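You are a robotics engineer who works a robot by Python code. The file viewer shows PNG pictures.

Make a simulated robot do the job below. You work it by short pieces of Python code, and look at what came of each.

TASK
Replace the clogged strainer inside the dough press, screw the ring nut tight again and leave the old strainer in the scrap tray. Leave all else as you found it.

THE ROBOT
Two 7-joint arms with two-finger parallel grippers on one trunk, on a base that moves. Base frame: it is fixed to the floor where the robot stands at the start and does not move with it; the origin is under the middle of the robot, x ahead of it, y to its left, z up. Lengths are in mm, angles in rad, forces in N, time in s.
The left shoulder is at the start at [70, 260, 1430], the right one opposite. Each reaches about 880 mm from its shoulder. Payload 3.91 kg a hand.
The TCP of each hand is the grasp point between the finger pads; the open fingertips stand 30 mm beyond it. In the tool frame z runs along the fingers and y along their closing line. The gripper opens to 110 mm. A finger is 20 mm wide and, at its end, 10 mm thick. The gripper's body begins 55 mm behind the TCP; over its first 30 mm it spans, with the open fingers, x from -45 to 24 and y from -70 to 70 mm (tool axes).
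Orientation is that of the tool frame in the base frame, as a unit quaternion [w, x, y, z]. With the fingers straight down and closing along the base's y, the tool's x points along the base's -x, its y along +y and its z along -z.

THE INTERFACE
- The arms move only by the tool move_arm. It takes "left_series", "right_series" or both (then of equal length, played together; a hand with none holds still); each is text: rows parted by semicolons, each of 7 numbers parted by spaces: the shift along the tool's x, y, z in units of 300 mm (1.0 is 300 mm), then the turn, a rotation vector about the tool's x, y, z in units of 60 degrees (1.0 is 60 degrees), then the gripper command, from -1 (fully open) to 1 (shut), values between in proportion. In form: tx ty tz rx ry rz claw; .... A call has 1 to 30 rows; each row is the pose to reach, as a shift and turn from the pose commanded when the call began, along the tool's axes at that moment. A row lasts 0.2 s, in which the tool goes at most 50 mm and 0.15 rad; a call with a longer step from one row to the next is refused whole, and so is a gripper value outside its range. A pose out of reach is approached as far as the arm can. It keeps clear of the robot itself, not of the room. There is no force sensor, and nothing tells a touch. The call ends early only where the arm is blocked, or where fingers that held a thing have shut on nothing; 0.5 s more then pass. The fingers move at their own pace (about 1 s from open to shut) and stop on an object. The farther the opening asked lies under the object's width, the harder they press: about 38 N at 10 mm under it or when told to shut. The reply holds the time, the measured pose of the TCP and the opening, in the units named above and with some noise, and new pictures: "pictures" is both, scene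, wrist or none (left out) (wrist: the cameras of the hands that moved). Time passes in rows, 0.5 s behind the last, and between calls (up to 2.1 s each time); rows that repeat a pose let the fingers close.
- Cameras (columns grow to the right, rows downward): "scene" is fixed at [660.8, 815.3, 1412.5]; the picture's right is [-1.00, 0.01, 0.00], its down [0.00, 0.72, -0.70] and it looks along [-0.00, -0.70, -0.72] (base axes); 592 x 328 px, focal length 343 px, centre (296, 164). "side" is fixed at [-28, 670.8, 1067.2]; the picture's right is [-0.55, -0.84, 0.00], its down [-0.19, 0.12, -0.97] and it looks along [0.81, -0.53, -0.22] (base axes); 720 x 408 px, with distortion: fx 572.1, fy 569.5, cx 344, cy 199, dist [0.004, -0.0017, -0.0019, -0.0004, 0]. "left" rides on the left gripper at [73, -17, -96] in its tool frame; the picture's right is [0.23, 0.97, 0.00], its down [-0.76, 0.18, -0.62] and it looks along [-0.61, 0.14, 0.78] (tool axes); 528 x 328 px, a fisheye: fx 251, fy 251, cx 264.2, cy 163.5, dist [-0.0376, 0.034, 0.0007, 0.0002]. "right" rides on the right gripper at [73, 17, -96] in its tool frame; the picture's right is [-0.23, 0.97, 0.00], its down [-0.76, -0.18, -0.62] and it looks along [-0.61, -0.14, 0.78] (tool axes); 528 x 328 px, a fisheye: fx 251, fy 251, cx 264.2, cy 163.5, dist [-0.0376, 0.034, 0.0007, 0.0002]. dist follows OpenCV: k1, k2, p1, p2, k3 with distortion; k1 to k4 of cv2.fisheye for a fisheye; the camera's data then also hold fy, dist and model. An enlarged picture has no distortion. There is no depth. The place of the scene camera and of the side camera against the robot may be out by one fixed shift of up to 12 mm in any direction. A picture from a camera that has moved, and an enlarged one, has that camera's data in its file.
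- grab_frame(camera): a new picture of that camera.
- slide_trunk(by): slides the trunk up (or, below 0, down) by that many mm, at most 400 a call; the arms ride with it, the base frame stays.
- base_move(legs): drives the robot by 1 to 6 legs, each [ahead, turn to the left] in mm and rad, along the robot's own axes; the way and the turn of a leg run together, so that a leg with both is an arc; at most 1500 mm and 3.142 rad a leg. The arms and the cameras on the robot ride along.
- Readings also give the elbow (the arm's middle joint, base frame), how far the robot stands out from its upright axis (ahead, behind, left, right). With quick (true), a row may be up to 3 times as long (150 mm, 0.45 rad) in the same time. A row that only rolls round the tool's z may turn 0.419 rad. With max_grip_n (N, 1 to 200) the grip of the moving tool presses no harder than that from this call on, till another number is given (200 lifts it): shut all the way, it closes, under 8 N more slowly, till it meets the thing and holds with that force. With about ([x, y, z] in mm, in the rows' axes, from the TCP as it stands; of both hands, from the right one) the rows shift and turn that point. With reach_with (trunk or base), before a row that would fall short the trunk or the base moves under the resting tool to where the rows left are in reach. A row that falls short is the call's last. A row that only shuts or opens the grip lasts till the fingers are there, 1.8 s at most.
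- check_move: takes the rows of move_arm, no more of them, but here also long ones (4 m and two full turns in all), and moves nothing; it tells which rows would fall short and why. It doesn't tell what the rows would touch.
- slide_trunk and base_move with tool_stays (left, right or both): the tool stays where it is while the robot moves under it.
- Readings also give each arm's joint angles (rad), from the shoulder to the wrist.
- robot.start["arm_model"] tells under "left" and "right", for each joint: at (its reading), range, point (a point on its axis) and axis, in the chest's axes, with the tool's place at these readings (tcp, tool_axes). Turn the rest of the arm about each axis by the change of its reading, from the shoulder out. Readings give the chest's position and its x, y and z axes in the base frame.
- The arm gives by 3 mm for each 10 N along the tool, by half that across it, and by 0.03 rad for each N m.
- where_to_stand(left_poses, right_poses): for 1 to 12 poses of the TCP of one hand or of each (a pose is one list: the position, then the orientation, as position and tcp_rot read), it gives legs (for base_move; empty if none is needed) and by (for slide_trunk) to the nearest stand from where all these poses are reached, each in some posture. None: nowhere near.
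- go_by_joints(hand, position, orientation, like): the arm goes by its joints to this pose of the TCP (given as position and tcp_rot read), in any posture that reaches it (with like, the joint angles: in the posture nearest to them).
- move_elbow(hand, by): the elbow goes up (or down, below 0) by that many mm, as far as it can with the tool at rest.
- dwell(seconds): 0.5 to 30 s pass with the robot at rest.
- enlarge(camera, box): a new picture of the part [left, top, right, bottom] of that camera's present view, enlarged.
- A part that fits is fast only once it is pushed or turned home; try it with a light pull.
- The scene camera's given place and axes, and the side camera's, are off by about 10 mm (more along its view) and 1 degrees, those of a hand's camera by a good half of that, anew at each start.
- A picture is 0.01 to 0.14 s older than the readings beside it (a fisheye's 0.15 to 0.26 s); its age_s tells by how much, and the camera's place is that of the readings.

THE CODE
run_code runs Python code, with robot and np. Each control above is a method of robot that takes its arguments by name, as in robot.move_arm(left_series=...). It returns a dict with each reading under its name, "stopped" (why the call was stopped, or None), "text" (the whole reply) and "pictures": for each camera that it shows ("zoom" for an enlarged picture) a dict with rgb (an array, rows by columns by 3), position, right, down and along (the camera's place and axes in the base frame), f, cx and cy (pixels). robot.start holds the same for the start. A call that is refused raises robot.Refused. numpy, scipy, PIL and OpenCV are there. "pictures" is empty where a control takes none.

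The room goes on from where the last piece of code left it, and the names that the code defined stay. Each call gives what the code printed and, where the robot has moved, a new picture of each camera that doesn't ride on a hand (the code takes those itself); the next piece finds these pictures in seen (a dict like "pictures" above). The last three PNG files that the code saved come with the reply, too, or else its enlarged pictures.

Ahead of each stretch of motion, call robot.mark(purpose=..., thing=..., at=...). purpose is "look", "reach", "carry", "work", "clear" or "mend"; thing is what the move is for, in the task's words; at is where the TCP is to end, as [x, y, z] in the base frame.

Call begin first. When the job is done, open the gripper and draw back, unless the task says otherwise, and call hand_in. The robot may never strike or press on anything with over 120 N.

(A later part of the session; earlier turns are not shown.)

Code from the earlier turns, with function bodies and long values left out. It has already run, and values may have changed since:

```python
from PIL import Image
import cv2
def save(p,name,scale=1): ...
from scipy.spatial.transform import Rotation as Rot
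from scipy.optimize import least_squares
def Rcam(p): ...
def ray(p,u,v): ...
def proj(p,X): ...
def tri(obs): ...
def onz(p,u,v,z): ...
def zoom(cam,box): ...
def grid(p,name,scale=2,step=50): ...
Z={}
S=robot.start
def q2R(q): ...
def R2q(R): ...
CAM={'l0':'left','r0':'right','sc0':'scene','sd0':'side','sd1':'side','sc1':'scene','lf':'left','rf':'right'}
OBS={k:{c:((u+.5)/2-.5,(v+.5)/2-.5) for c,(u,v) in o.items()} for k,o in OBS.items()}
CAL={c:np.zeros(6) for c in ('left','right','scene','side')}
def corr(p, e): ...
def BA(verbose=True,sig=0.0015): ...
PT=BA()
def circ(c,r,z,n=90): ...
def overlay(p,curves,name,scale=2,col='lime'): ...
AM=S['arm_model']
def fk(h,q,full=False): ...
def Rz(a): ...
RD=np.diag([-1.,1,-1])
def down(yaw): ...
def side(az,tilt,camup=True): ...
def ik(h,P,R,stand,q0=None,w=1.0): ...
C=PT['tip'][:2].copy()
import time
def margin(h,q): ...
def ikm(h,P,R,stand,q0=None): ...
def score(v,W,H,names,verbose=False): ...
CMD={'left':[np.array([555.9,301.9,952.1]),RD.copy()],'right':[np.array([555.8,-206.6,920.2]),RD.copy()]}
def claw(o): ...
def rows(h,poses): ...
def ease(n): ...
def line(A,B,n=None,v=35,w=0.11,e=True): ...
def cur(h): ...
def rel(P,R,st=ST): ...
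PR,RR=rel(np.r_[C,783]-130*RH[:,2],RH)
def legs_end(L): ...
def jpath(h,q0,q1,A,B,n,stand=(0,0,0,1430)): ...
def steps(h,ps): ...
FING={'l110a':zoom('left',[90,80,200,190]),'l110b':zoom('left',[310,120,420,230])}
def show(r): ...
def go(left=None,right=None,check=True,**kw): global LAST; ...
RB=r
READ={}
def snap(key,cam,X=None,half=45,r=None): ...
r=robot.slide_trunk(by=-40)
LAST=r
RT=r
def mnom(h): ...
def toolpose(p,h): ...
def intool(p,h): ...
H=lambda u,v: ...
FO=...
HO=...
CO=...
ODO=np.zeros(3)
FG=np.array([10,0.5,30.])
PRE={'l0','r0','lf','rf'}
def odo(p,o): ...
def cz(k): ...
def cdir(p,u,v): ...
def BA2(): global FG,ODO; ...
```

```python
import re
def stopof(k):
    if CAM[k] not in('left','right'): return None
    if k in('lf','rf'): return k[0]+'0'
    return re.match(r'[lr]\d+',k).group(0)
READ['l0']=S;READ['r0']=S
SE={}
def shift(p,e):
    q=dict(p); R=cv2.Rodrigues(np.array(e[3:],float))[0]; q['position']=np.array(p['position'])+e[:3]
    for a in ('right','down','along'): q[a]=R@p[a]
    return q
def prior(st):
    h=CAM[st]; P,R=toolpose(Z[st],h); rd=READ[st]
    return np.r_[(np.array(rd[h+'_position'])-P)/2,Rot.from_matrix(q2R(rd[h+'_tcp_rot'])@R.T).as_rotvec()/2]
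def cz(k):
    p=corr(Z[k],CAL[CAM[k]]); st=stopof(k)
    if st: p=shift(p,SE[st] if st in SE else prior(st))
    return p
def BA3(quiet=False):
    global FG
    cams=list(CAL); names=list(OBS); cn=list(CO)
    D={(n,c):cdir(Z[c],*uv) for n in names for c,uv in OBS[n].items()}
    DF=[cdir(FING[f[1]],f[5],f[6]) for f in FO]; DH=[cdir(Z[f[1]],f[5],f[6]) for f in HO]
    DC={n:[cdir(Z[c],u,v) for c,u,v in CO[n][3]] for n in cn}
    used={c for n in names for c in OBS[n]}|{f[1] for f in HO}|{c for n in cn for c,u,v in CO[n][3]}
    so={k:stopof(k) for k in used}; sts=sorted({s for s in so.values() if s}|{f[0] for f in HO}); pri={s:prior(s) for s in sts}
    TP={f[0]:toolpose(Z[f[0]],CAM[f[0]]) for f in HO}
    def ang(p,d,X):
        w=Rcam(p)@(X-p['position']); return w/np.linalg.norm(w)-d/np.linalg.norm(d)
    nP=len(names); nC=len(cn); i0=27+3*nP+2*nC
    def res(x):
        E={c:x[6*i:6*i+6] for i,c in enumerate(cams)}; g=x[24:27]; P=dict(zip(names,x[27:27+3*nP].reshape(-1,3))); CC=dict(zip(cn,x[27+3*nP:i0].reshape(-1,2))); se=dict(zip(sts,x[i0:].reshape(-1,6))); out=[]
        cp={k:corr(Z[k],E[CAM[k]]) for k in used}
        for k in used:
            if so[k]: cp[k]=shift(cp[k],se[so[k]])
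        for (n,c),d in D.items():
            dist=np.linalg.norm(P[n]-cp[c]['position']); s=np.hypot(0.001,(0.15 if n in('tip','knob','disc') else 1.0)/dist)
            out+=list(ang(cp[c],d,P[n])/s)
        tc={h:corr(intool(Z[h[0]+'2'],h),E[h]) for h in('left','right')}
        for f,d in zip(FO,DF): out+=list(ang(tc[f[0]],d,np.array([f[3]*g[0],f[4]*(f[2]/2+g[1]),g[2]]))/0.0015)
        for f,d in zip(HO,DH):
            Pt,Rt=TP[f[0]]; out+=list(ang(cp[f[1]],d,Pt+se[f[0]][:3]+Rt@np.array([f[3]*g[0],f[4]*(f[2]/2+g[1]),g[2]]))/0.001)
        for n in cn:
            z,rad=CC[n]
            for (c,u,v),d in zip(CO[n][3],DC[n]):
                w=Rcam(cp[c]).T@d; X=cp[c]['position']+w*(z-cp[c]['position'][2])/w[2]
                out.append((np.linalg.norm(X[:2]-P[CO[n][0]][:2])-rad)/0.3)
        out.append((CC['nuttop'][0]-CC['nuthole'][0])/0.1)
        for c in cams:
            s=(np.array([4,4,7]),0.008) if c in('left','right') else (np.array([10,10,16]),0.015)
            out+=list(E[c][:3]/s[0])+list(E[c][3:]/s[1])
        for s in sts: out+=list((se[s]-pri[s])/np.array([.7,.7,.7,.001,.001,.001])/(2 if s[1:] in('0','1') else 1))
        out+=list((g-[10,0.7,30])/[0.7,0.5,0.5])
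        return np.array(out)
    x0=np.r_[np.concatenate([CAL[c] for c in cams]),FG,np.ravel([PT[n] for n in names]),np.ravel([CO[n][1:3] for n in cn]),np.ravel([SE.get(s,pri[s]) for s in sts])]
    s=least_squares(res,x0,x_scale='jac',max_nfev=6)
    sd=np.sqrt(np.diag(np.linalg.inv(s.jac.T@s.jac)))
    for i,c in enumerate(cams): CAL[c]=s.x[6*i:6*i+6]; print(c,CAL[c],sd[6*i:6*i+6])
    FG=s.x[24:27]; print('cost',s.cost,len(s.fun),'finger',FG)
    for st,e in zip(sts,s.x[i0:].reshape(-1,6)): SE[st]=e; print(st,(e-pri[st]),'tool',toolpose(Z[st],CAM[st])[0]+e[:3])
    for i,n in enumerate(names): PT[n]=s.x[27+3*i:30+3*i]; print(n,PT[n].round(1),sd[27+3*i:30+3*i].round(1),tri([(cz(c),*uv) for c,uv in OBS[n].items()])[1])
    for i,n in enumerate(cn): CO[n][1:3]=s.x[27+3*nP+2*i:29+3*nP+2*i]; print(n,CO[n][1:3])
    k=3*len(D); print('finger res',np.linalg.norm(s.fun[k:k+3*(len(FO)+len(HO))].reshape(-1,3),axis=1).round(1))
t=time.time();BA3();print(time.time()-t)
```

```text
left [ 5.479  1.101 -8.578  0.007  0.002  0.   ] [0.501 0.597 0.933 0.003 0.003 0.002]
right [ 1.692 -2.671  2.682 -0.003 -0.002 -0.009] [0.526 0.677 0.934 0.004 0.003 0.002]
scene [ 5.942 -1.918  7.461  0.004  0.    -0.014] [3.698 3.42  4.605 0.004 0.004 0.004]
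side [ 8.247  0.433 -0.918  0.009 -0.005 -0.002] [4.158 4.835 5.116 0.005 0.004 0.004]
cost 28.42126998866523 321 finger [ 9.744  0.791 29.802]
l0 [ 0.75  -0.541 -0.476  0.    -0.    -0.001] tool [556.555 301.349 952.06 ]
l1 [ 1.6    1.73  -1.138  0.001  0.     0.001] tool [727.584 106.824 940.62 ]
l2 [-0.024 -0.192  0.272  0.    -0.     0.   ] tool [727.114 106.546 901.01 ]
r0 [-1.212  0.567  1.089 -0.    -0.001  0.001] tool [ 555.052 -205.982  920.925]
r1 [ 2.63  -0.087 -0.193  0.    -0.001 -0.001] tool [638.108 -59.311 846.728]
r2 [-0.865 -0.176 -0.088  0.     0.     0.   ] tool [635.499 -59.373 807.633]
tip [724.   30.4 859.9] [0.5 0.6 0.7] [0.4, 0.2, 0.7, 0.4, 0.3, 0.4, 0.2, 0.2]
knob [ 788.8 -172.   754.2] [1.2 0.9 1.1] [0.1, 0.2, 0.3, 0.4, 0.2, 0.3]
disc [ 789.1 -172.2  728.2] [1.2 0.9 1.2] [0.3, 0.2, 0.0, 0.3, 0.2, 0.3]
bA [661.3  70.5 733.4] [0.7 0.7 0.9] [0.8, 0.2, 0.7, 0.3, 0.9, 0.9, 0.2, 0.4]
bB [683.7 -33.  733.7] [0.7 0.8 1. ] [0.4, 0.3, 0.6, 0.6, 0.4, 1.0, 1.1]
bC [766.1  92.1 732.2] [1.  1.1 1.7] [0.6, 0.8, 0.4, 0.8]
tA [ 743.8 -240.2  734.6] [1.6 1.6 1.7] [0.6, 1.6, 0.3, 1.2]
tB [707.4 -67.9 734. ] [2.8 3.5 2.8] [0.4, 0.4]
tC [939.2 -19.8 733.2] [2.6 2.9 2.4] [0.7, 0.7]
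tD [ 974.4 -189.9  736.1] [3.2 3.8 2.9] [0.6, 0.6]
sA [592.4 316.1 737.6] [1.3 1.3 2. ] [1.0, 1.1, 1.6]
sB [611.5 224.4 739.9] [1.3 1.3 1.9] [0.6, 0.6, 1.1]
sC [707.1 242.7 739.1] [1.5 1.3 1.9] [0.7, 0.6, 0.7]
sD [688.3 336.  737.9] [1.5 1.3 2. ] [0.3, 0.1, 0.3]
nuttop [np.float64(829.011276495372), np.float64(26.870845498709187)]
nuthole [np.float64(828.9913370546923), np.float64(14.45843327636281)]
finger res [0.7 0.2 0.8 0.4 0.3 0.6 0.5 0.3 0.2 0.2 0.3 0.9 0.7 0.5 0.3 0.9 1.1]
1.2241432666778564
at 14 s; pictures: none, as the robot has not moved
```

```python
HD=-0.0875
CMD['left']=[np.array([727.1,106.7,900.8]),down(-1.4+HD)]; CMD['right']=[np.array([636,-59.2,807.6]),Rz(HD)@RR]
RH=CMD['right'][1].copy(); C=PT['tip'][:2].copy()
HOLD=np.r_[C,783]-16*RH[:,2]
n=8
pl=line(cur('left'),([C[0],C[1]+18,888],down(-2.3),86),n=n)
pr=line(cur('right'),(HOLD-30*RH[:,2],RH,75),n=n)
pl2=line(pl[-1],([*C,862],down(-3.05),78),n=n); pr2=line(pr[-1],(HOLD,RH,60),n=n)
test=[([*C,841],down(a),58) for a in (-3.05,-2.3,-1.5,-1,-.5,0,.5,1,1.5,2,2.5,2.8)]
print(robot.check_move(left_series=rows('left',pl+pl2+test),right_series=rows('right',pr+pr2+[pr2[-1]]*len(test)))['text'])
robot.mark(purpose='reach',thing='ring nut and barrel of the dough press',at=[C[0],C[1],841])
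r=go(pl,pr)
snap('l3','left',[*C,830],85); snap('r3','right',[*C,800],100); snap('r3s','right',PT['knob'],30)
save(Z['l3'],'a.png',2); save(Z['r3'],'b.png',2)
for k in ('l3','r3'): print(k,(proj(cz(k),PT['tip'])+.5)*2-.5)
```

```text
left hand would fall short: row 26, 27 (row 26: the arm would meet the robot's body; short by 1.0 mm and 0.279 rad; another posture of the arm reaches the last pose; with reach_with the robot looks for a place from which the rows are in reach)
right hand would fall short: row 11, 12, 13, 14, 15, 16, 17, 18, 19, 20, 21, 22, 23, 24, 25, 26, 27, 28 (row 11: the arm would meet the robot's body; short by 4.0 mm and 0.0 rad; the last pose is in reach with the trunk moved by -50.0 mm; with reach_with the robot looks for a place from which the rows are in reach)
t 16.8 stopped None chest [307.7, -102.0, 1389.8] base [307.2, -101.5, -0.086]
left [725.5  47.  889.1] err [ 1.5 -1.4  1.1] rot err [0.002 0.001 0.001] open 86.1 q [0.009, -0.145, 0.021, 1.861, -0.464, -1.899, -1.791]
right [695.7  -1.6 787.1] err [ 3.   1.  -2.8] rot err [ 0.003 -0.004 -0.003] open 73.9 q [0.026, -0.133, -0.71, 0.848, -0.185, 0.447, 2.95]
Traceback (most recent call last):
  File "code22", line 14, in <module>
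    snap('l3','left',[*C,830],85); snap('r3','right',[*C,800],100); snap('r3s','right',PT['knob'],30)
                                                                    ~~~~^^^^^^^^^^^^^^^^^^^^^^^^^^^^^
  File "code17", line 9, in snap
    Z[key]=zoom(cam,box); CAM[key]=cam; READ[key]=LAST; return Z[key]
           ~~~~^^^^^^^^^
  File "code3", line 32, in zoom
    return robot.enlarge(camera=cam,box=[int(round(b)) for b in box])['pictures']['zoom']
           ~~~~~~~~~~~~~^^^^^^^^^^^^^^^^^^^^^^^^^^^^^^^^^^^^^^^^^^^^^
Refused: 532 is not a number from 0 to 528
at 17 s; pictures: scene, side, 073_zoom.png, 075_zoom.png
```

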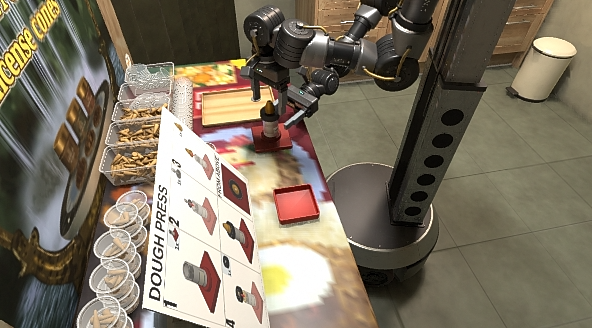

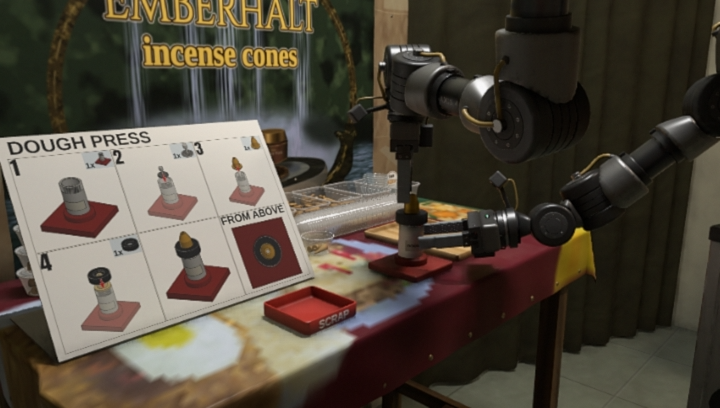

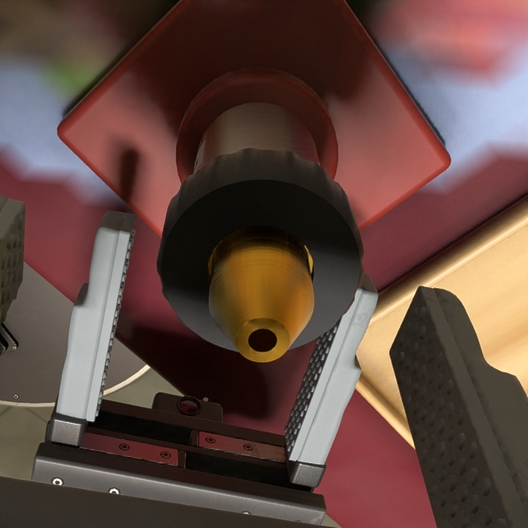

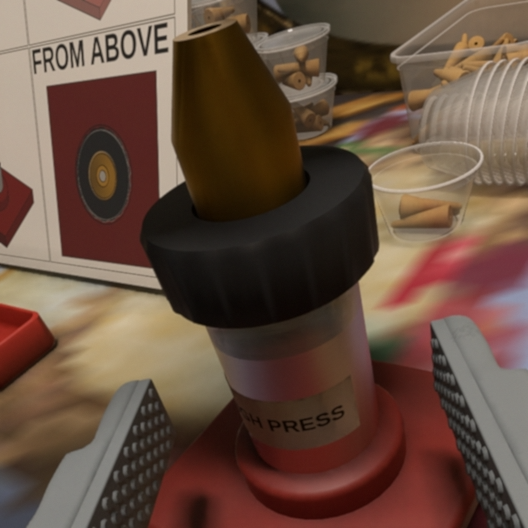

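```python
for k in ('l3','r3'): print(k,proj(cz(k),PT['tip']),toolpose(Z[k],CAM[k])[0]-CMD[CAM[k]][0])
def short(t): return re.sub(r'; with reach_with[^)]*','',re.sub(r'(row \d+, \d+)(, \d+)+(, \d+)',r'\1..\3',t)).replace('\n',' || ').replace('hand would fall short','').replace("the arm would meet the robot's body",'BODY').replace('another posture of the arm reaches the last pose','other')
for az in (0.6,0.8,1.0,1.15):
  for tilt,z in ((0.15,783),(0.15,770),(0.25,765)):
    R=side(az,tilt); P=np.r_[C,z]-20*R[:,2]
    pr2=line(cur('right'),(P,R,60),n=6)
    print(az,tilt,z,short(robot.check_move(right_series=rows('right',pr2))['text']), ikm('right',P,R,(307.3,-101.8,HD,1390),LAST['right_joint angles'])[0].round(2))
```

```text
l3 [[255.611 344.736]] [-0.408  0.438 -1.4  ]
r3 [[191.866  30.093]] [ 1.58   0.057 -1.574]
0.6 0.15 783 right : row 2, 3.., 6 (row 2: BODY; short by 5.0 mm and 0.035 rad; the last pose is in reach with the trunk moved by -50.0 mm) [ 0.01 -0.32 -0.47  0.66 -0.16  0.55  2.75]
0.6 0.15 770 right : row 1, 2.., 6 (row 1: BODY; short by 3.0 mm and 0.017 rad; the last pose is in reach with the trunk moved by -100.0 mm) [ 0.07 -0.34 -0.47  0.5  -0.16  0.64  2.75]
0.6 0.25 765 right : row 2, 3.., 6 (row 2: BODY; short by 6.0 mm and 0.035 rad; the last pose is in reach with the trunk moved by -50.0 mm) [ 0.01 -0.33 -0.47  0.67 -0.12  0.44  2.76]
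0.8 0.15 783 right : row 2, 3.., 6 (row 2: BODY; short by 5.0 mm and 0.0 rad; the last pose is in reach with the trunk moved by -50.0 mm) [ 0.07 -0.25 -0.48  0.67 -0.39  0.46  2.71]
0.8 0.15 770 right : row 2, 3.., 6 (row 2: BODY; short by 5.0 mm and 0.0 rad; the last pose is in reach with the trunk moved by -50.0 mm) [ 0.14 -0.26 -0.53  0.52 -0.34  0.57  2.75]
0.8 0.25 765 right : row 2, 3.., 6 (row 2: BODY; short by 6.0 mm and 0.017 rad; the last pose is in reach with the trunk moved by -50.0 mm) [ 0.07 -0.26 -0.47  0.68 -0.34  0.35  2.72]
1.0 0.15 783 right : row 4, 5, 6 (row 4: BODY; short by 5.0 mm and 0.035 rad; other) [ 0.2  -0.2  -0.55  0.56 -0.56  0.47  2.72]
1.0 0.15 770 right : row 3, 4.., 6 (row 3: BODY; short by 5.0 mm and 0.035 rad; the last pose is in reach with the trunk moved by -50.0 mm) [ 0.26 -0.21 -0.7   0.43 -0.44  0.61  2.84]
1.0 0.25 765 right : row 4, 5, 6 (row 4: BODY; short by 4.0 mm and 0.035 rad; other) [ 0.19 -0.21 -0.52  0.58 -0.53  0.34  2.71]
1.15 0.15 783 right : row 6 (row 6: BODY; short by 6.0 mm and 0.07 rad; other) [ 0.33 -0.17 -0.76  0.44 -0.57  0.58  2.85]
1.15 0.15 770 right : row 4, 5, 6 (row 4: BODY; short by 6.0 mm and 0.052 rad; the last pose is in reach with the trunk moved by -100.0 mm) [ 0.37 -0.2  -0.93  0.32 -0.43  0.71  2.99]
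1.15 0.25 765 right : row 5, 6 (row 5: BODY; short by 6.0 mm and 0.07 rad; other) [ 0.32 -0.18 -0.72  0.45 -0.57  0.45  2.82]
at 17 s; pictures: scene, side
```

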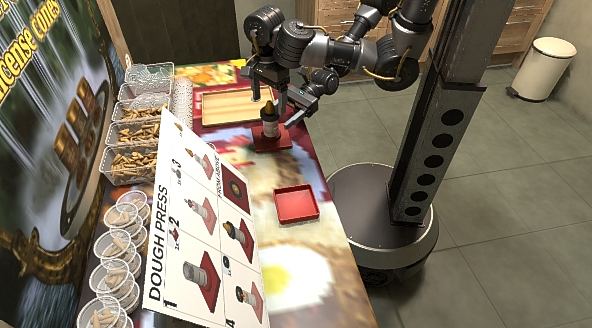

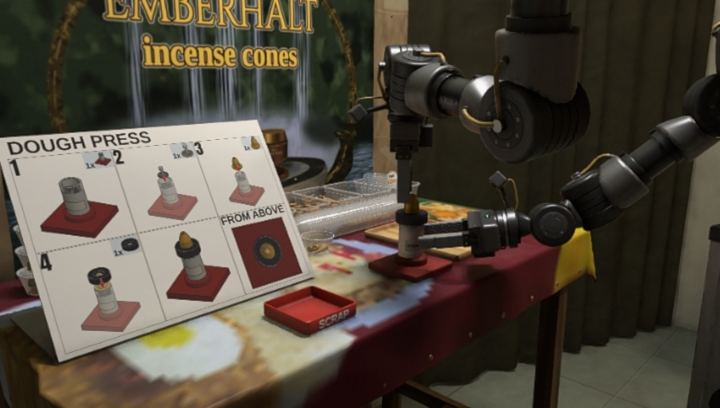

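```python
K=PT['knob']
for yaw in (-2.3,-1.2,0,0.8):
    ps=[([*C,888],down(-2.3),80),([760,-70,888],down(-2.3),80),([K[0],K[1],850],down(-2.3),80),([K[0],K[1],800],down((yaw-2.3)/2),80),([K[0],K[1],773],down(yaw),80),([K[0],K[1],830],down(yaw),80),([760,-70,880],down(yaw),80),([*C,888],down(yaw),80)]
    print('new',yaw,short(robot.check_move(left_series=rows('left',ps))['text']))
pl2=line(cur('left'),([*C,862],down(-3.05),78),n=6)
test=[([*C,841],down(a),58) for a in np.arange(-3,2.9,0.3)]
for az in (1.05,1.12,1.2):
  for tilt,z in ((0.15,790),(0.22,780),(0.3,770),(0.3,780)):
    R=side(az,tilt); P=np.r_[C,z]-22*R[:,2]
    pr2=line(cur('right'),(P,R,60),n=6)
    print(az,tilt,z,short(robot.check_move(left_series=rows('left',pl2+test),right_series=rows('right',pr2+[pr2[-1]]*len(test)))['text']))
```

```text
new -2.3 left : row 3, 4.., 7 (row 3: BODY; short by 74.0 mm and 0.0 rad; other)
new -1.2 left : row 3, 4.., 7 (row 3: BODY; short by 74.0 mm and 0.0 rad; other)
new 0 left : row 3, 4.., 8 (row 3: BODY; short by 74.0 mm and 0.0 rad; other)
new 0.8 left : row 3, 4.., 7 (row 3: BODY; short by 74.0 mm and 0.0 rad; other)
1.05 0.15 790 left : row 20, 21.., 24 (row 20: BODY; short by 1.0 mm and 1.396 rad; other)
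1.05 0.22 780 left : row 20, 21.., 24 (row 20: BODY; short by 1.0 mm and 1.396 rad; other)
1.05 0.3 770 left : row 20, 21.., 24 (row 20: BODY; short by 1.0 mm and 1.396 rad; other)
1.05 0.3 780 left : row 20, 21.., 24 (row 20: BODY; short by 1.0 mm and 1.396 rad; other)
1.12 0.15 790 left : row 20, 21.., 24 (row 20: BODY; short by 1.0 mm and 1.396 rad; other)
1.12 0.22 780 left : row 20, 21.., 24 (row 20: BODY; short by 1.0 mm and 1.396 rad; other)
1.12 0.3 770 left : row 20, 21.., 24 (row 20: BODY; short by 1.0 mm and 1.396 rad; other)
1.12 0.3 780 left : row 20, 21.., 24 (row 20: BODY; short by 1.0 mm and 1.396 rad; other)
1.2 0.15 790 left : row 20, 21.., 24 (row 20: BODY; short by 1.0 mm and 1.396 rad; other)
1.2 0.22 780 left : row 20, 21.., 24 (row 20: BODY; short by 1.0 mm and 1.396 rad; other)
1.2 0.3 770 left : row 20, 21.., 24 (row 20: BODY; short by 1.0 mm and 1.396 rad; other)
1.2 0.3 780 left : row 20, 21.., 24 (row 20: BODY; short by 1.0 mm and 1.396 rad; other)
at 17 s; pictures: scene, side
```

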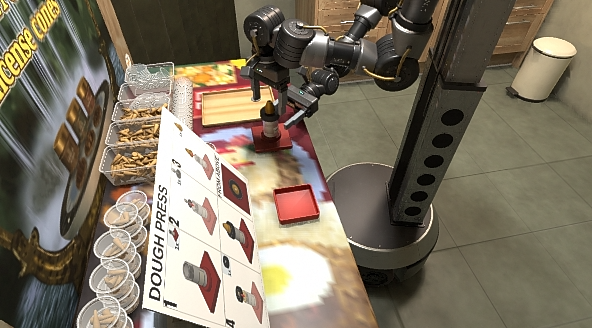

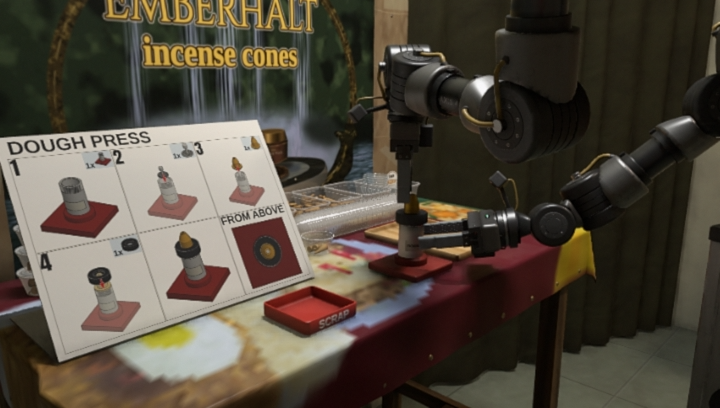

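```python
for yaw in (-2.3,-1.2,0,0.8):
    ps=[([*C,888],down(-2.3),80),([760,-70,888],down(-2.3),80),([K[0],K[1],800],down((yaw-2.3)/2),80),([K[0],K[1],773],down(yaw),80)]
    print('new',yaw,short(robot.check_move(left_series=rows('left',ps))['text']))
r=robot.where_to_stand(left_poses=[[*map(float,P),*map(float,R2q(down(y)))] for P,y in (([*C,841],0),([*C,895],0.8),([K[0],K[1],773],0.8),([K[0],K[1],830],0.8),([650,280,770],0.8))]); print(r['text'])
for st in (0.3,0.4,0.5):
    test=[([*C,841],down(a),58) for a in np.arange(-3,2.9,st)]
    print(st,short(robot.check_move(left_series=rows('left',pl2+test))['text']))
STAND=(307.3,-101.8,HD,1390)
def family(h,P,R,q0,q3s):
    bx,by,bh,bz=STAND; Rb=Rz(bh); Pc=Rb.T@(np.array(P)-[bx,by,bz]); Rc=Rb.T@R; rg=np.array(AM[h]['range'])
    for q5 in q3s:
        def res(q):
            p,T=fk(h,q); return np.r_[(p-Pc),300*cv2.Rodrigues(Rc.T@T)[0].ravel(),100*(q[4]-q5)]
        s=least_squares(res,q0); print('   ',s.x.round(2),round(s.cost,2),(Rb@fk(h,s.x,True)[2][3]+[bx,by,bz]).round())
print('nut');family('left',[*C,841],down(0),[0,0,0,1.7,0,-1.7,0],np.arange(-1,1.1,.25))
print('new');family('left',[K[0],K[1],773],down(0),[.5,-.2,-.6,.7,-.5,-1.2,1],np.arange(-1.25,.6,.25))
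print('new850');family('left',[K[0],K[1],850],down(0),[.5,-.2,-.6,.7,-.5,-1.2,1],np.arange(-1.25,.6,.25))
```

```text
new -2.3 left : row 3, 4 (row 3: BODY; short by 92.0 mm and 0.0 rad; other)
new -1.2 left : row 3, 4 (row 3: BODY; short by 92.0 mm and 0.367 rad; other)
new 0 left : row 3, 4 (row 3: BODY; short by 92.0 mm and 0.768 rad; the last pose is in reach with the trunk moved by -50.0 mm)
new 0.8 left : row 3, 4 (row 3: BODY; short by 92.0 mm and 1.047 rad; other)
legs: []
by: -400.0
0.3 left : row 20, 21.., 24 (row 20: BODY; short by 1.0 mm and 1.396 rad; other)
0.4 left : row 17, 18.., 20 (row 17: BODY; short by 0.0 mm and 1.292 rad; other)
0.5 left : row 15, 16.., 18 (row 15: BODY; short by 0.0 mm and 1.292 rad; other)
nut
    [ 0.06 -0.17  0.13  1.65 -1.   -1.78  0.96] 0.0 [ 447.   86. 1019.]
    [ 0.03 -0.13  0.02  1.68 -0.75 -1.76  0.81] 0.0 [ 438.  101. 1016.]
    [ 0.01 -0.08 -0.07  1.7  -0.5  -1.74  0.66] 0.0 [ 432.  115. 1014.]
    [ 0.01 -0.04 -0.17  1.71 -0.25 -1.73  0.51] 0.0 [ 431.  127. 1013.]
    [ 0.01 -0.   -0.27  1.72 -0.   -1.73  0.36] 0.0 [ 433.  139. 1012.]
    [ 0.03  0.03 -0.37  1.71  0.25 -1.73  0.21] 0.0 [ 439.  149. 1013.]
    [ 0.05  0.06 -0.47  1.7   0.5  -1.74  0.06] 0.0 [ 448.  157. 1014.]
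    [ 0.09  0.09 -0.56  1.68  0.75 -1.76 -0.1 ] 0.0 [ 461.  164. 1016.]
    [ 0.14  0.12 -0.67  1.65  1.   -1.78 -0.25] 0.0 [ 478.  169. 1019.]
new
    [ 0.9  -0.28 -1.6   0.42 -1.03 -0.39  2.26] 310.77 [ 663.   -8. 1168.]
    [ 0.9  -0.38 -1.76  0.23 -0.98 -0.21  2.26] 4.87 [ 647.  -39. 1173.]
    [ 0.67 -0.22 -0.85  0.54 -0.75 -1.03  1.57] 0.0 [ 631.   24. 1118.]
    [ 0.55 -0.23 -0.66  0.68 -0.5  -1.2   1.24] 0.0 [ 601.   29. 1093.]
    [ 0.48 -0.25 -0.59  0.74 -0.25 -1.27  0.96] 0.0 [ 581.   23. 1082.]
    [ 0.45 -0.29 -0.54  0.76 -0.   -1.29  0.69] 0.0 [ 567.   12. 1079.]
    [ 0.43 -0.34 -0.49  0.74  0.25 -1.27  0.43] 0.0 [ 559.   -3. 1082.]
    [ 0.44 -0.41 -0.39  0.68  0.5  -1.2   0.15] 0.0 [ 557.  -25. 1093.]
new850
    [ 0.71 -0.18 -0.77  0.8  -1.25 -1.19  2.03] 0.0 [ 647.   40. 1125.]
    [ 0.55 -0.22 -0.5   0.94 -1.   -1.47  1.62] 0.0 [ 604.   36. 1091.]
    [ 0.47 -0.23 -0.46  1.03 -0.75 -1.54  1.35] 0.0 [ 581.   34. 1078.]
    [ 0.43 -0.24 -0.48  1.09 -0.5  -1.57  1.12] 0.0 [ 566.   32. 1070.]
    [ 0.4  -0.25 -0.51  1.12 -0.25 -1.59  0.9 ] 0.0 [ 556.   30. 1066.]
    [ 0.39 -0.26 -0.56  1.13  0.   -1.59  0.69] 0.0 [ 550.   26. 1065.]
    [ 0.38 -0.27 -0.59  1.12  0.25 -1.59  0.48] 0.0 [ 547.   20. 1066.]
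    [ 0.39 -0.3  -0.62  1.09  0.5  -1.57  0.27] 0.0 [ 547.   10. 1070.]
at 17 s; pictures: scene, side
```

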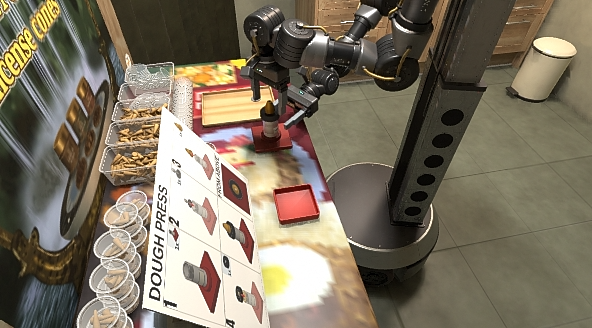

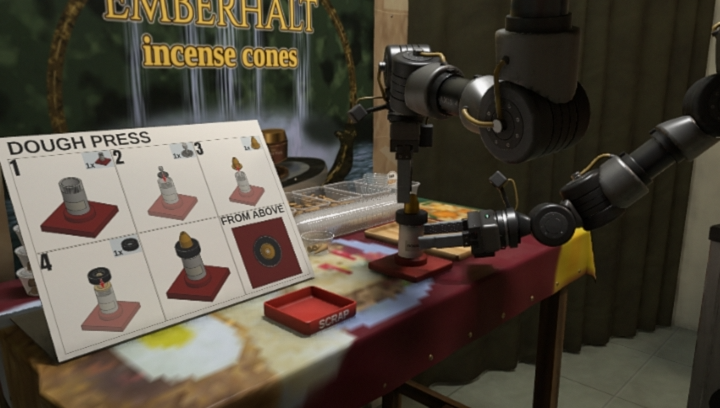

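```python
def rows(h,poses):
    P0,R0=CMD[h]; out=[]; prev=np.zeros(3)
    for P,R,o in poses:
        t=R0.T@(np.array(P)-P0)/300; rv=Rot.from_matrix(R0.T@R).as_rotvec(); a=np.linalg.norm(rv)
        if a>1e-9:
            rv=min([rv*(a+k*2*np.pi)/a for k in (-1,0,1)],key=lambda v:np.linalg.norm(v-prev))
        prev=rv
        out.append(' '.join('%.6f'%v for v in (*t,*(rv/(np.pi/3)),claw(o))))
    return '; '.join(out)
test=[([*C,841],down(a),58) for a in np.arange(-3,2.9,0.3)]
for az,tilt,z in ((1.0,.22,780),(1.05,.22,778),(1.1,.2,778),(1.1,.22,775),(1.15,.2,775)):
    R=side(az,tilt); P=np.r_[C,z]-19*R[:,2]
    pr2=line(cur('right'),(P,R,60),n=6)
    print(az,tilt,z,short(robot.check_move(left_series=rows('left',pl2+test),right_series=rows('right',pr2+[pr2[-1]]*len(test)))['text']))
    cam=P+R@[104,19,-108]; print('  cam top',cam.round(),np.linalg.norm(cam[:2]-C).round(),' lowest',(P+R@[-45,0,-55]).round())
save(Z['l3'],'a.png',2); save(Z['r3'],'b.png',2)
Z['sd4']=zoom('side',[340,85,600,265]);CAM['sd4']='side'
Pt,Rt=toolpose(Z['r3'],'right'); Pl,Rl=toolpose(Z['l3'],'left')
def seg(a,b,n=20): return np.linspace(a,b,n)
overlay(cz('sd4'),[seg(Pt+Rt@[73,17,-96],Pt+Rt@[104,19,-108]),seg(Pt+Rt@[10,-38,30],Pt+Rt@[-10,-38,30]),seg(Pl+Rl@[10,-44,30],Pl+Rl@[-10,-44,30]),circ(C,74,896),circ(C,105,940)],'c.png')
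```

```text
1.0 0.22 780 every row is in reach
  cam top [685. -65. 909.] 103.0  lowest [680. -39. 752.]
1.05 0.22 778 every row is in reach
  cam top [690. -67. 907.] 103.0  lowest [683. -41. 750.]
1.1 0.2 778 right : row 6, 7.., 26 (row 6: BODY; short by 6.0 mm and 0.052 rad; other)
  cam top [694. -71. 905.] 106.0  lowest [687. -42. 749.]
1.1 0.22 775 right : row 6, 7.., 26 (row 6: BODY; short by 6.0 mm and 0.052 rad; other)
  cam top [695. -68. 904.] 103.0  lowest [687. -43. 747.]
1.15 0.2 775 right : row 5, 6.., 26 (row 5: BODY; short by 5.0 mm and 0.052 rad; other)
  cam top [699. -72. 902.] 106.0  lowest [691. -44. 746.]
at 17 s; pictures: scene, side, a.png, b.png, c.png
```

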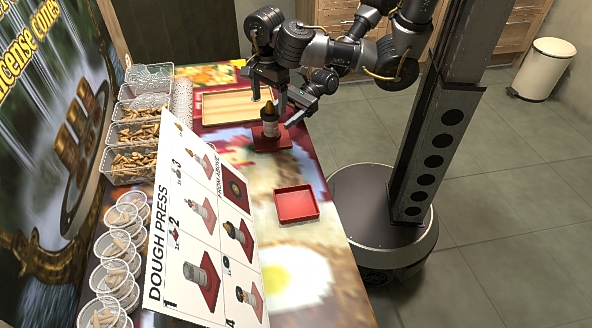

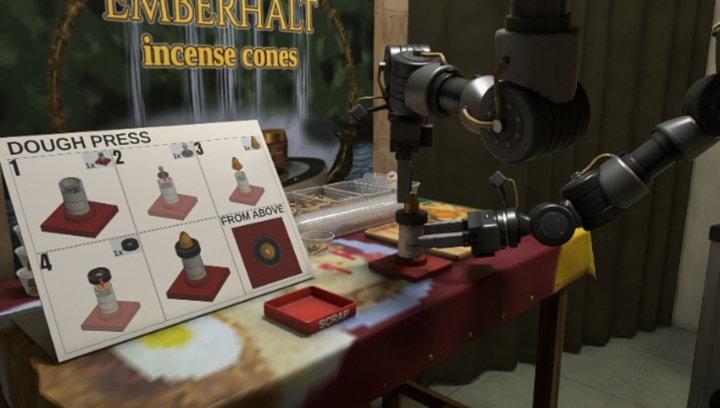

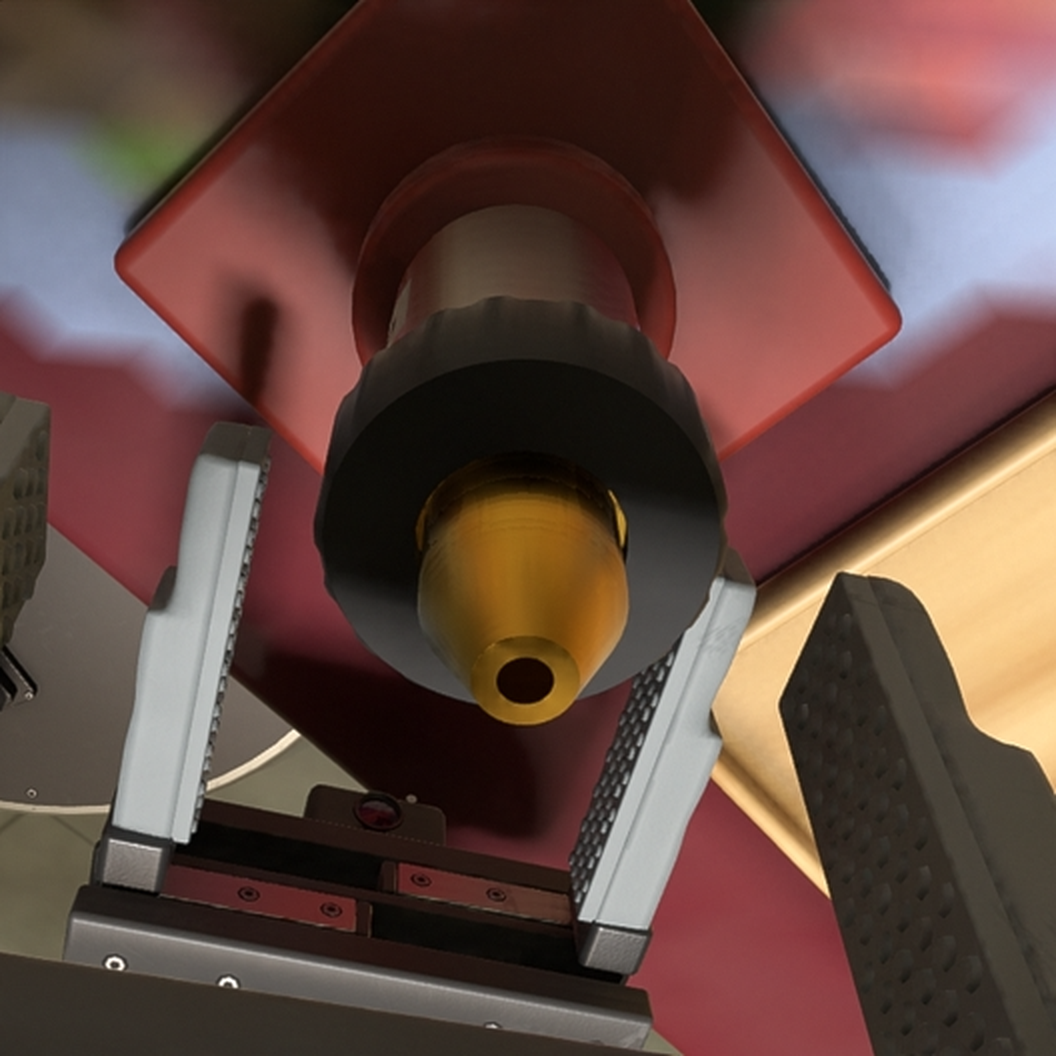

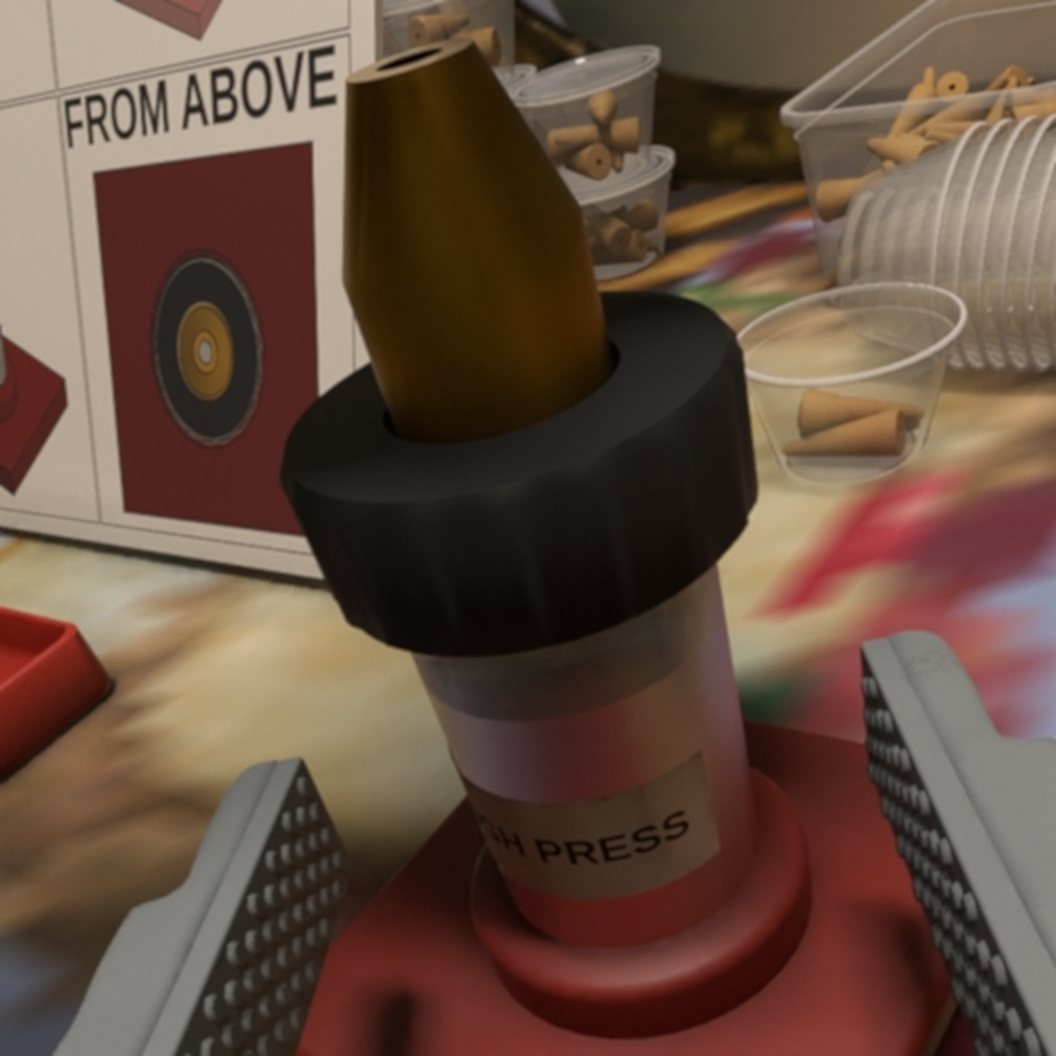

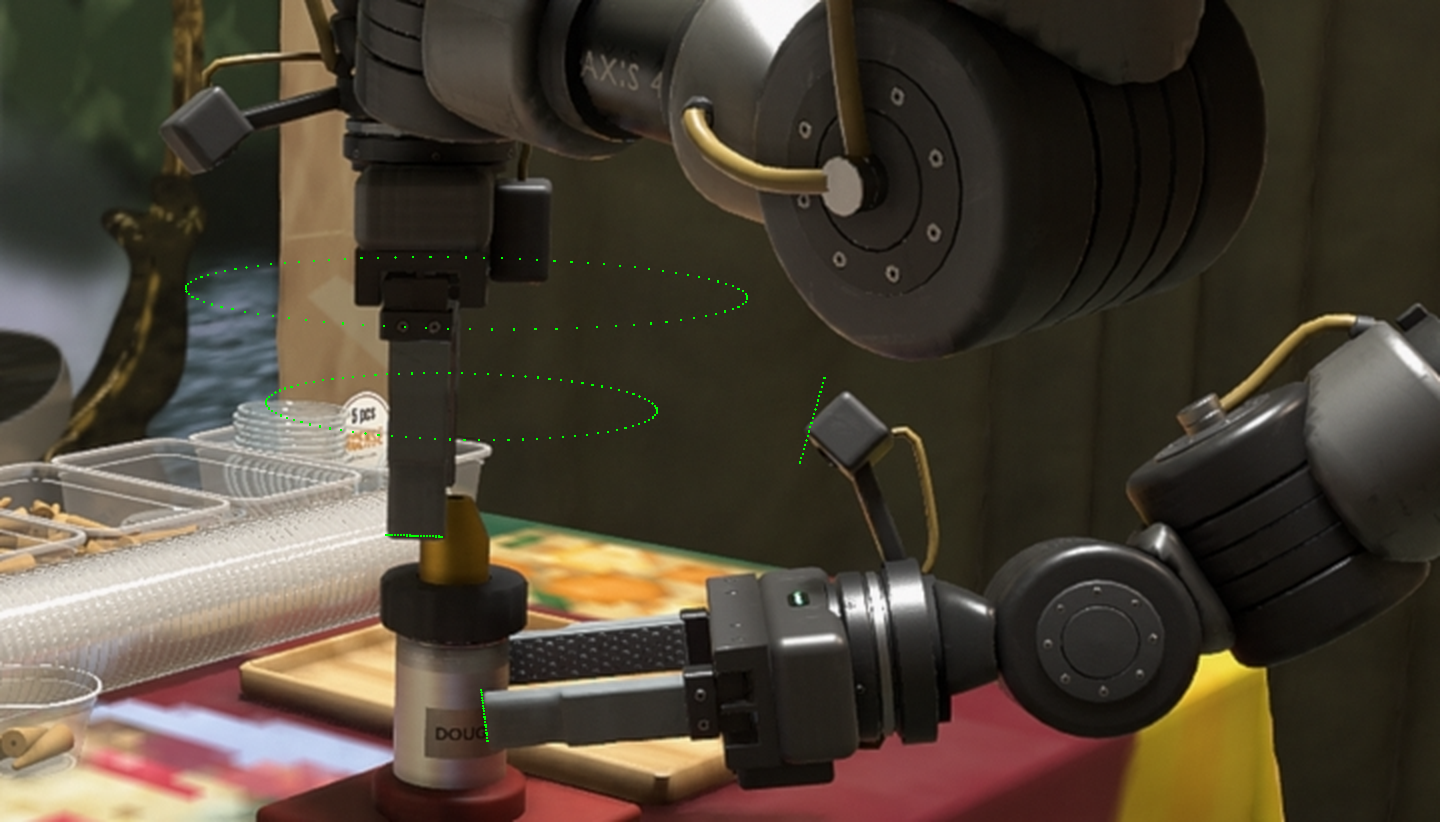

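```python
OBS['tip'].update({'l3':H(525,680),'r3':H(410,60)})
OBS['bA'].update({'l3':H(118,264)})
CO['nuttop'][3]+=[('l3',*H(*uv)) for uv in [(522,359),(323,530),(723,540),(470,702),(590,697)]]
CO['nuthole'][3]+=[('l3',*H(*uv)) for uv in [(415,530),(630,532)]]+[('r3',*H(*uv)) for uv in [(383,420),(435,443),(620,355)]]
BA3()
```

```text
left [ 5.404  1.002 -8.733  0.006  0.003  0.   ] [0.466 0.549 0.878 0.003 0.003 0.001]
right [ 1.618 -2.307  2.322 -0.002 -0.001 -0.009] [0.505 0.643 0.866 0.004 0.003 0.002]
scene [ 6.084 -2.035  5.714  0.004 -0.001 -0.014] [3.668 3.371 4.567 0.004 0.004 0.004]
side [ 7.876 -0.25  -2.164  0.008 -0.005 -0.002] [4.146 4.802 5.086 0.005 0.004 0.004]
cost 39.453640161528085 352 finger [ 9.749  0.819 29.655]
l0 [ 1.053 -0.141 -0.361  0.    -0.    -0.001] tool [556.858 301.749 952.175]
l1 [ 2.511  2.169 -0.953  0.001 -0.     0.001] tool [728.495 107.263 940.804]
l2 [ 0.907  0.113  0.284  0.    -0.     0.   ] tool [728.045 106.851 901.022]
l3 [-0.907 -0.285 -0.209 -0.     0.    -0.   ] tool [723.645  47.646 887.64 ]
r0 [-0.681  0.026  1.211 -0.001 -0.001  0.001] tool [ 555.583 -206.523  921.047]
r1 [ 3.546 -0.132 -0.241  0.    -0.001 -0.001] tool [639.023 -59.355 846.679]
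r2 [ 0.05  -0.211 -0.213  0.    -0.    -0.   ] tool [636.413 -59.408 807.507]
r3 [-1.602 -0.052  0.223  0.     0.     0.   ] tool [693.404  -2.122 787.923]
tip [725.2  30.5 859.8] [0.4 0.5 0.5] [0.3, 0.3, 0.7, 0.4, 0.2, 0.3, 0.3, 0.3, 0.2, 0.2]
knob [ 790.3 -172.6  753.7] [1.1 0.8 1. ] [0.1, 0.2, 0.3, 0.4, 0.2, 0.3]
disc [ 790.6 -172.8  727.6] [1.1 0.9 1.1] [0.2, 0.3, 0.0, 0.2, 0.2, 0.3]
bA [662.3  70.7 733.2] [0.6 0.6 0.8] [0.8, 0.1, 0.8, 0.4, 0.8, 1.2, 0.1, 0.4, 0.7]
bB [684.8 -33.2 733.4] [0.7 0.8 0.9] [0.5, 0.4, 0.6, 0.5, 0.5, 1.0, 1.1]
bC [767.3  92.2 731.9] [0.9 1.1 1.7] [0.6, 0.9, 0.4, 0.8]
tA [ 745.3 -240.9  733.9] [1.5 1.5 1.6] [0.6, 1.7, 0.4, 1.3]
tB [708.6 -68.1 733.6] [2.8 3.5 2.7] [0.5, 0.5]
tC [940.9 -19.9 732.8] [2.5 2.9 2.4] [0.7, 0.7]
tD [ 976.2 -190.1  735.9] [3.2 3.8 2.8] [0.6, 0.6]
sA [593.1 316.7 737.5] [1.3 1.3 2. ] [1.0, 1.1, 1.6]
sB [612.2 224.8 739.8] [1.2 1.3 1.9] [0.6, 0.6, 1.1]
sC [708.  243.3 739. ] [1.5 1.3 1.8] [0.7, 0.6, 0.7]
sD [689.1 336.7 737.8] [1.5 1.3 1.9] [0.2, 0.1, 0.3]
nuttop [np.float64(829.0484287914373), np.float64(26.961163866126917)]
nuthole [np.float64(829.0314086533656), np.float64(14.515169589890899)]
finger res [0.8 0.2 0.7 0.4 0.2 0.5 0.5 0.4 0.1 0.2 0.3 0.7 0.7 0.5 0.4 1.  1. ]
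at 17 s; pictures: none, as the robot has not moved
```

```python
C=PT['tip'][:2].copy()
RH=side(1.0,.22); HOLD=np.r_[C,781]-19*RH[:,2]-[0.4,0.2,0]
CL=C+[0.3,0.5]
n=8
pl=line(cur('left'),([*CL,862],down(-3.05),76),n=n); pr=line(cur('right'),(HOLD,RH,56),n=n)
r=go(pl,pr)
snap('l4','left',[*C,835],90); snap('r4','right',[*C,805],110)
save(Z['l4'],'a.png',2); save(Z['r4'],'b.png',2)
for k in ('l4','r4'): print(k,(proj(cz(k),PT['tip'])+.5)*2-.5,toolpose(Z[k],CAM[k])[0]-CMD[CAM[k]][0])
```

```text
t 19.1 stopped None chest [307.8, -101.7, 1389.7] base [307.2, -101.5, -0.086]
left [726.3  29.9 860.7] err [ 0.8 -1.1 -1.3] rot err [-0.     0.002  0.002] open 75.8 q [0.03, -0.162, 0.049, 1.749, -0.7, -1.831, -2.321]
right [716.   14.1 784.1] err [ 1.3 -0.6 -1. ] rot err [ 0.002  0.002 -0.006] open 56.1 q [0.178, -0.134, -0.775, 0.738, -0.321, 0.372, 2.986]
l4 [[522.031 699.484]] [-0.     0.12   1.187]
r4 [[366.72   70.805]] [ 0.446 -0.187 -1.488]
at 19 s; pictures: scene, side, a.png, b.png
```

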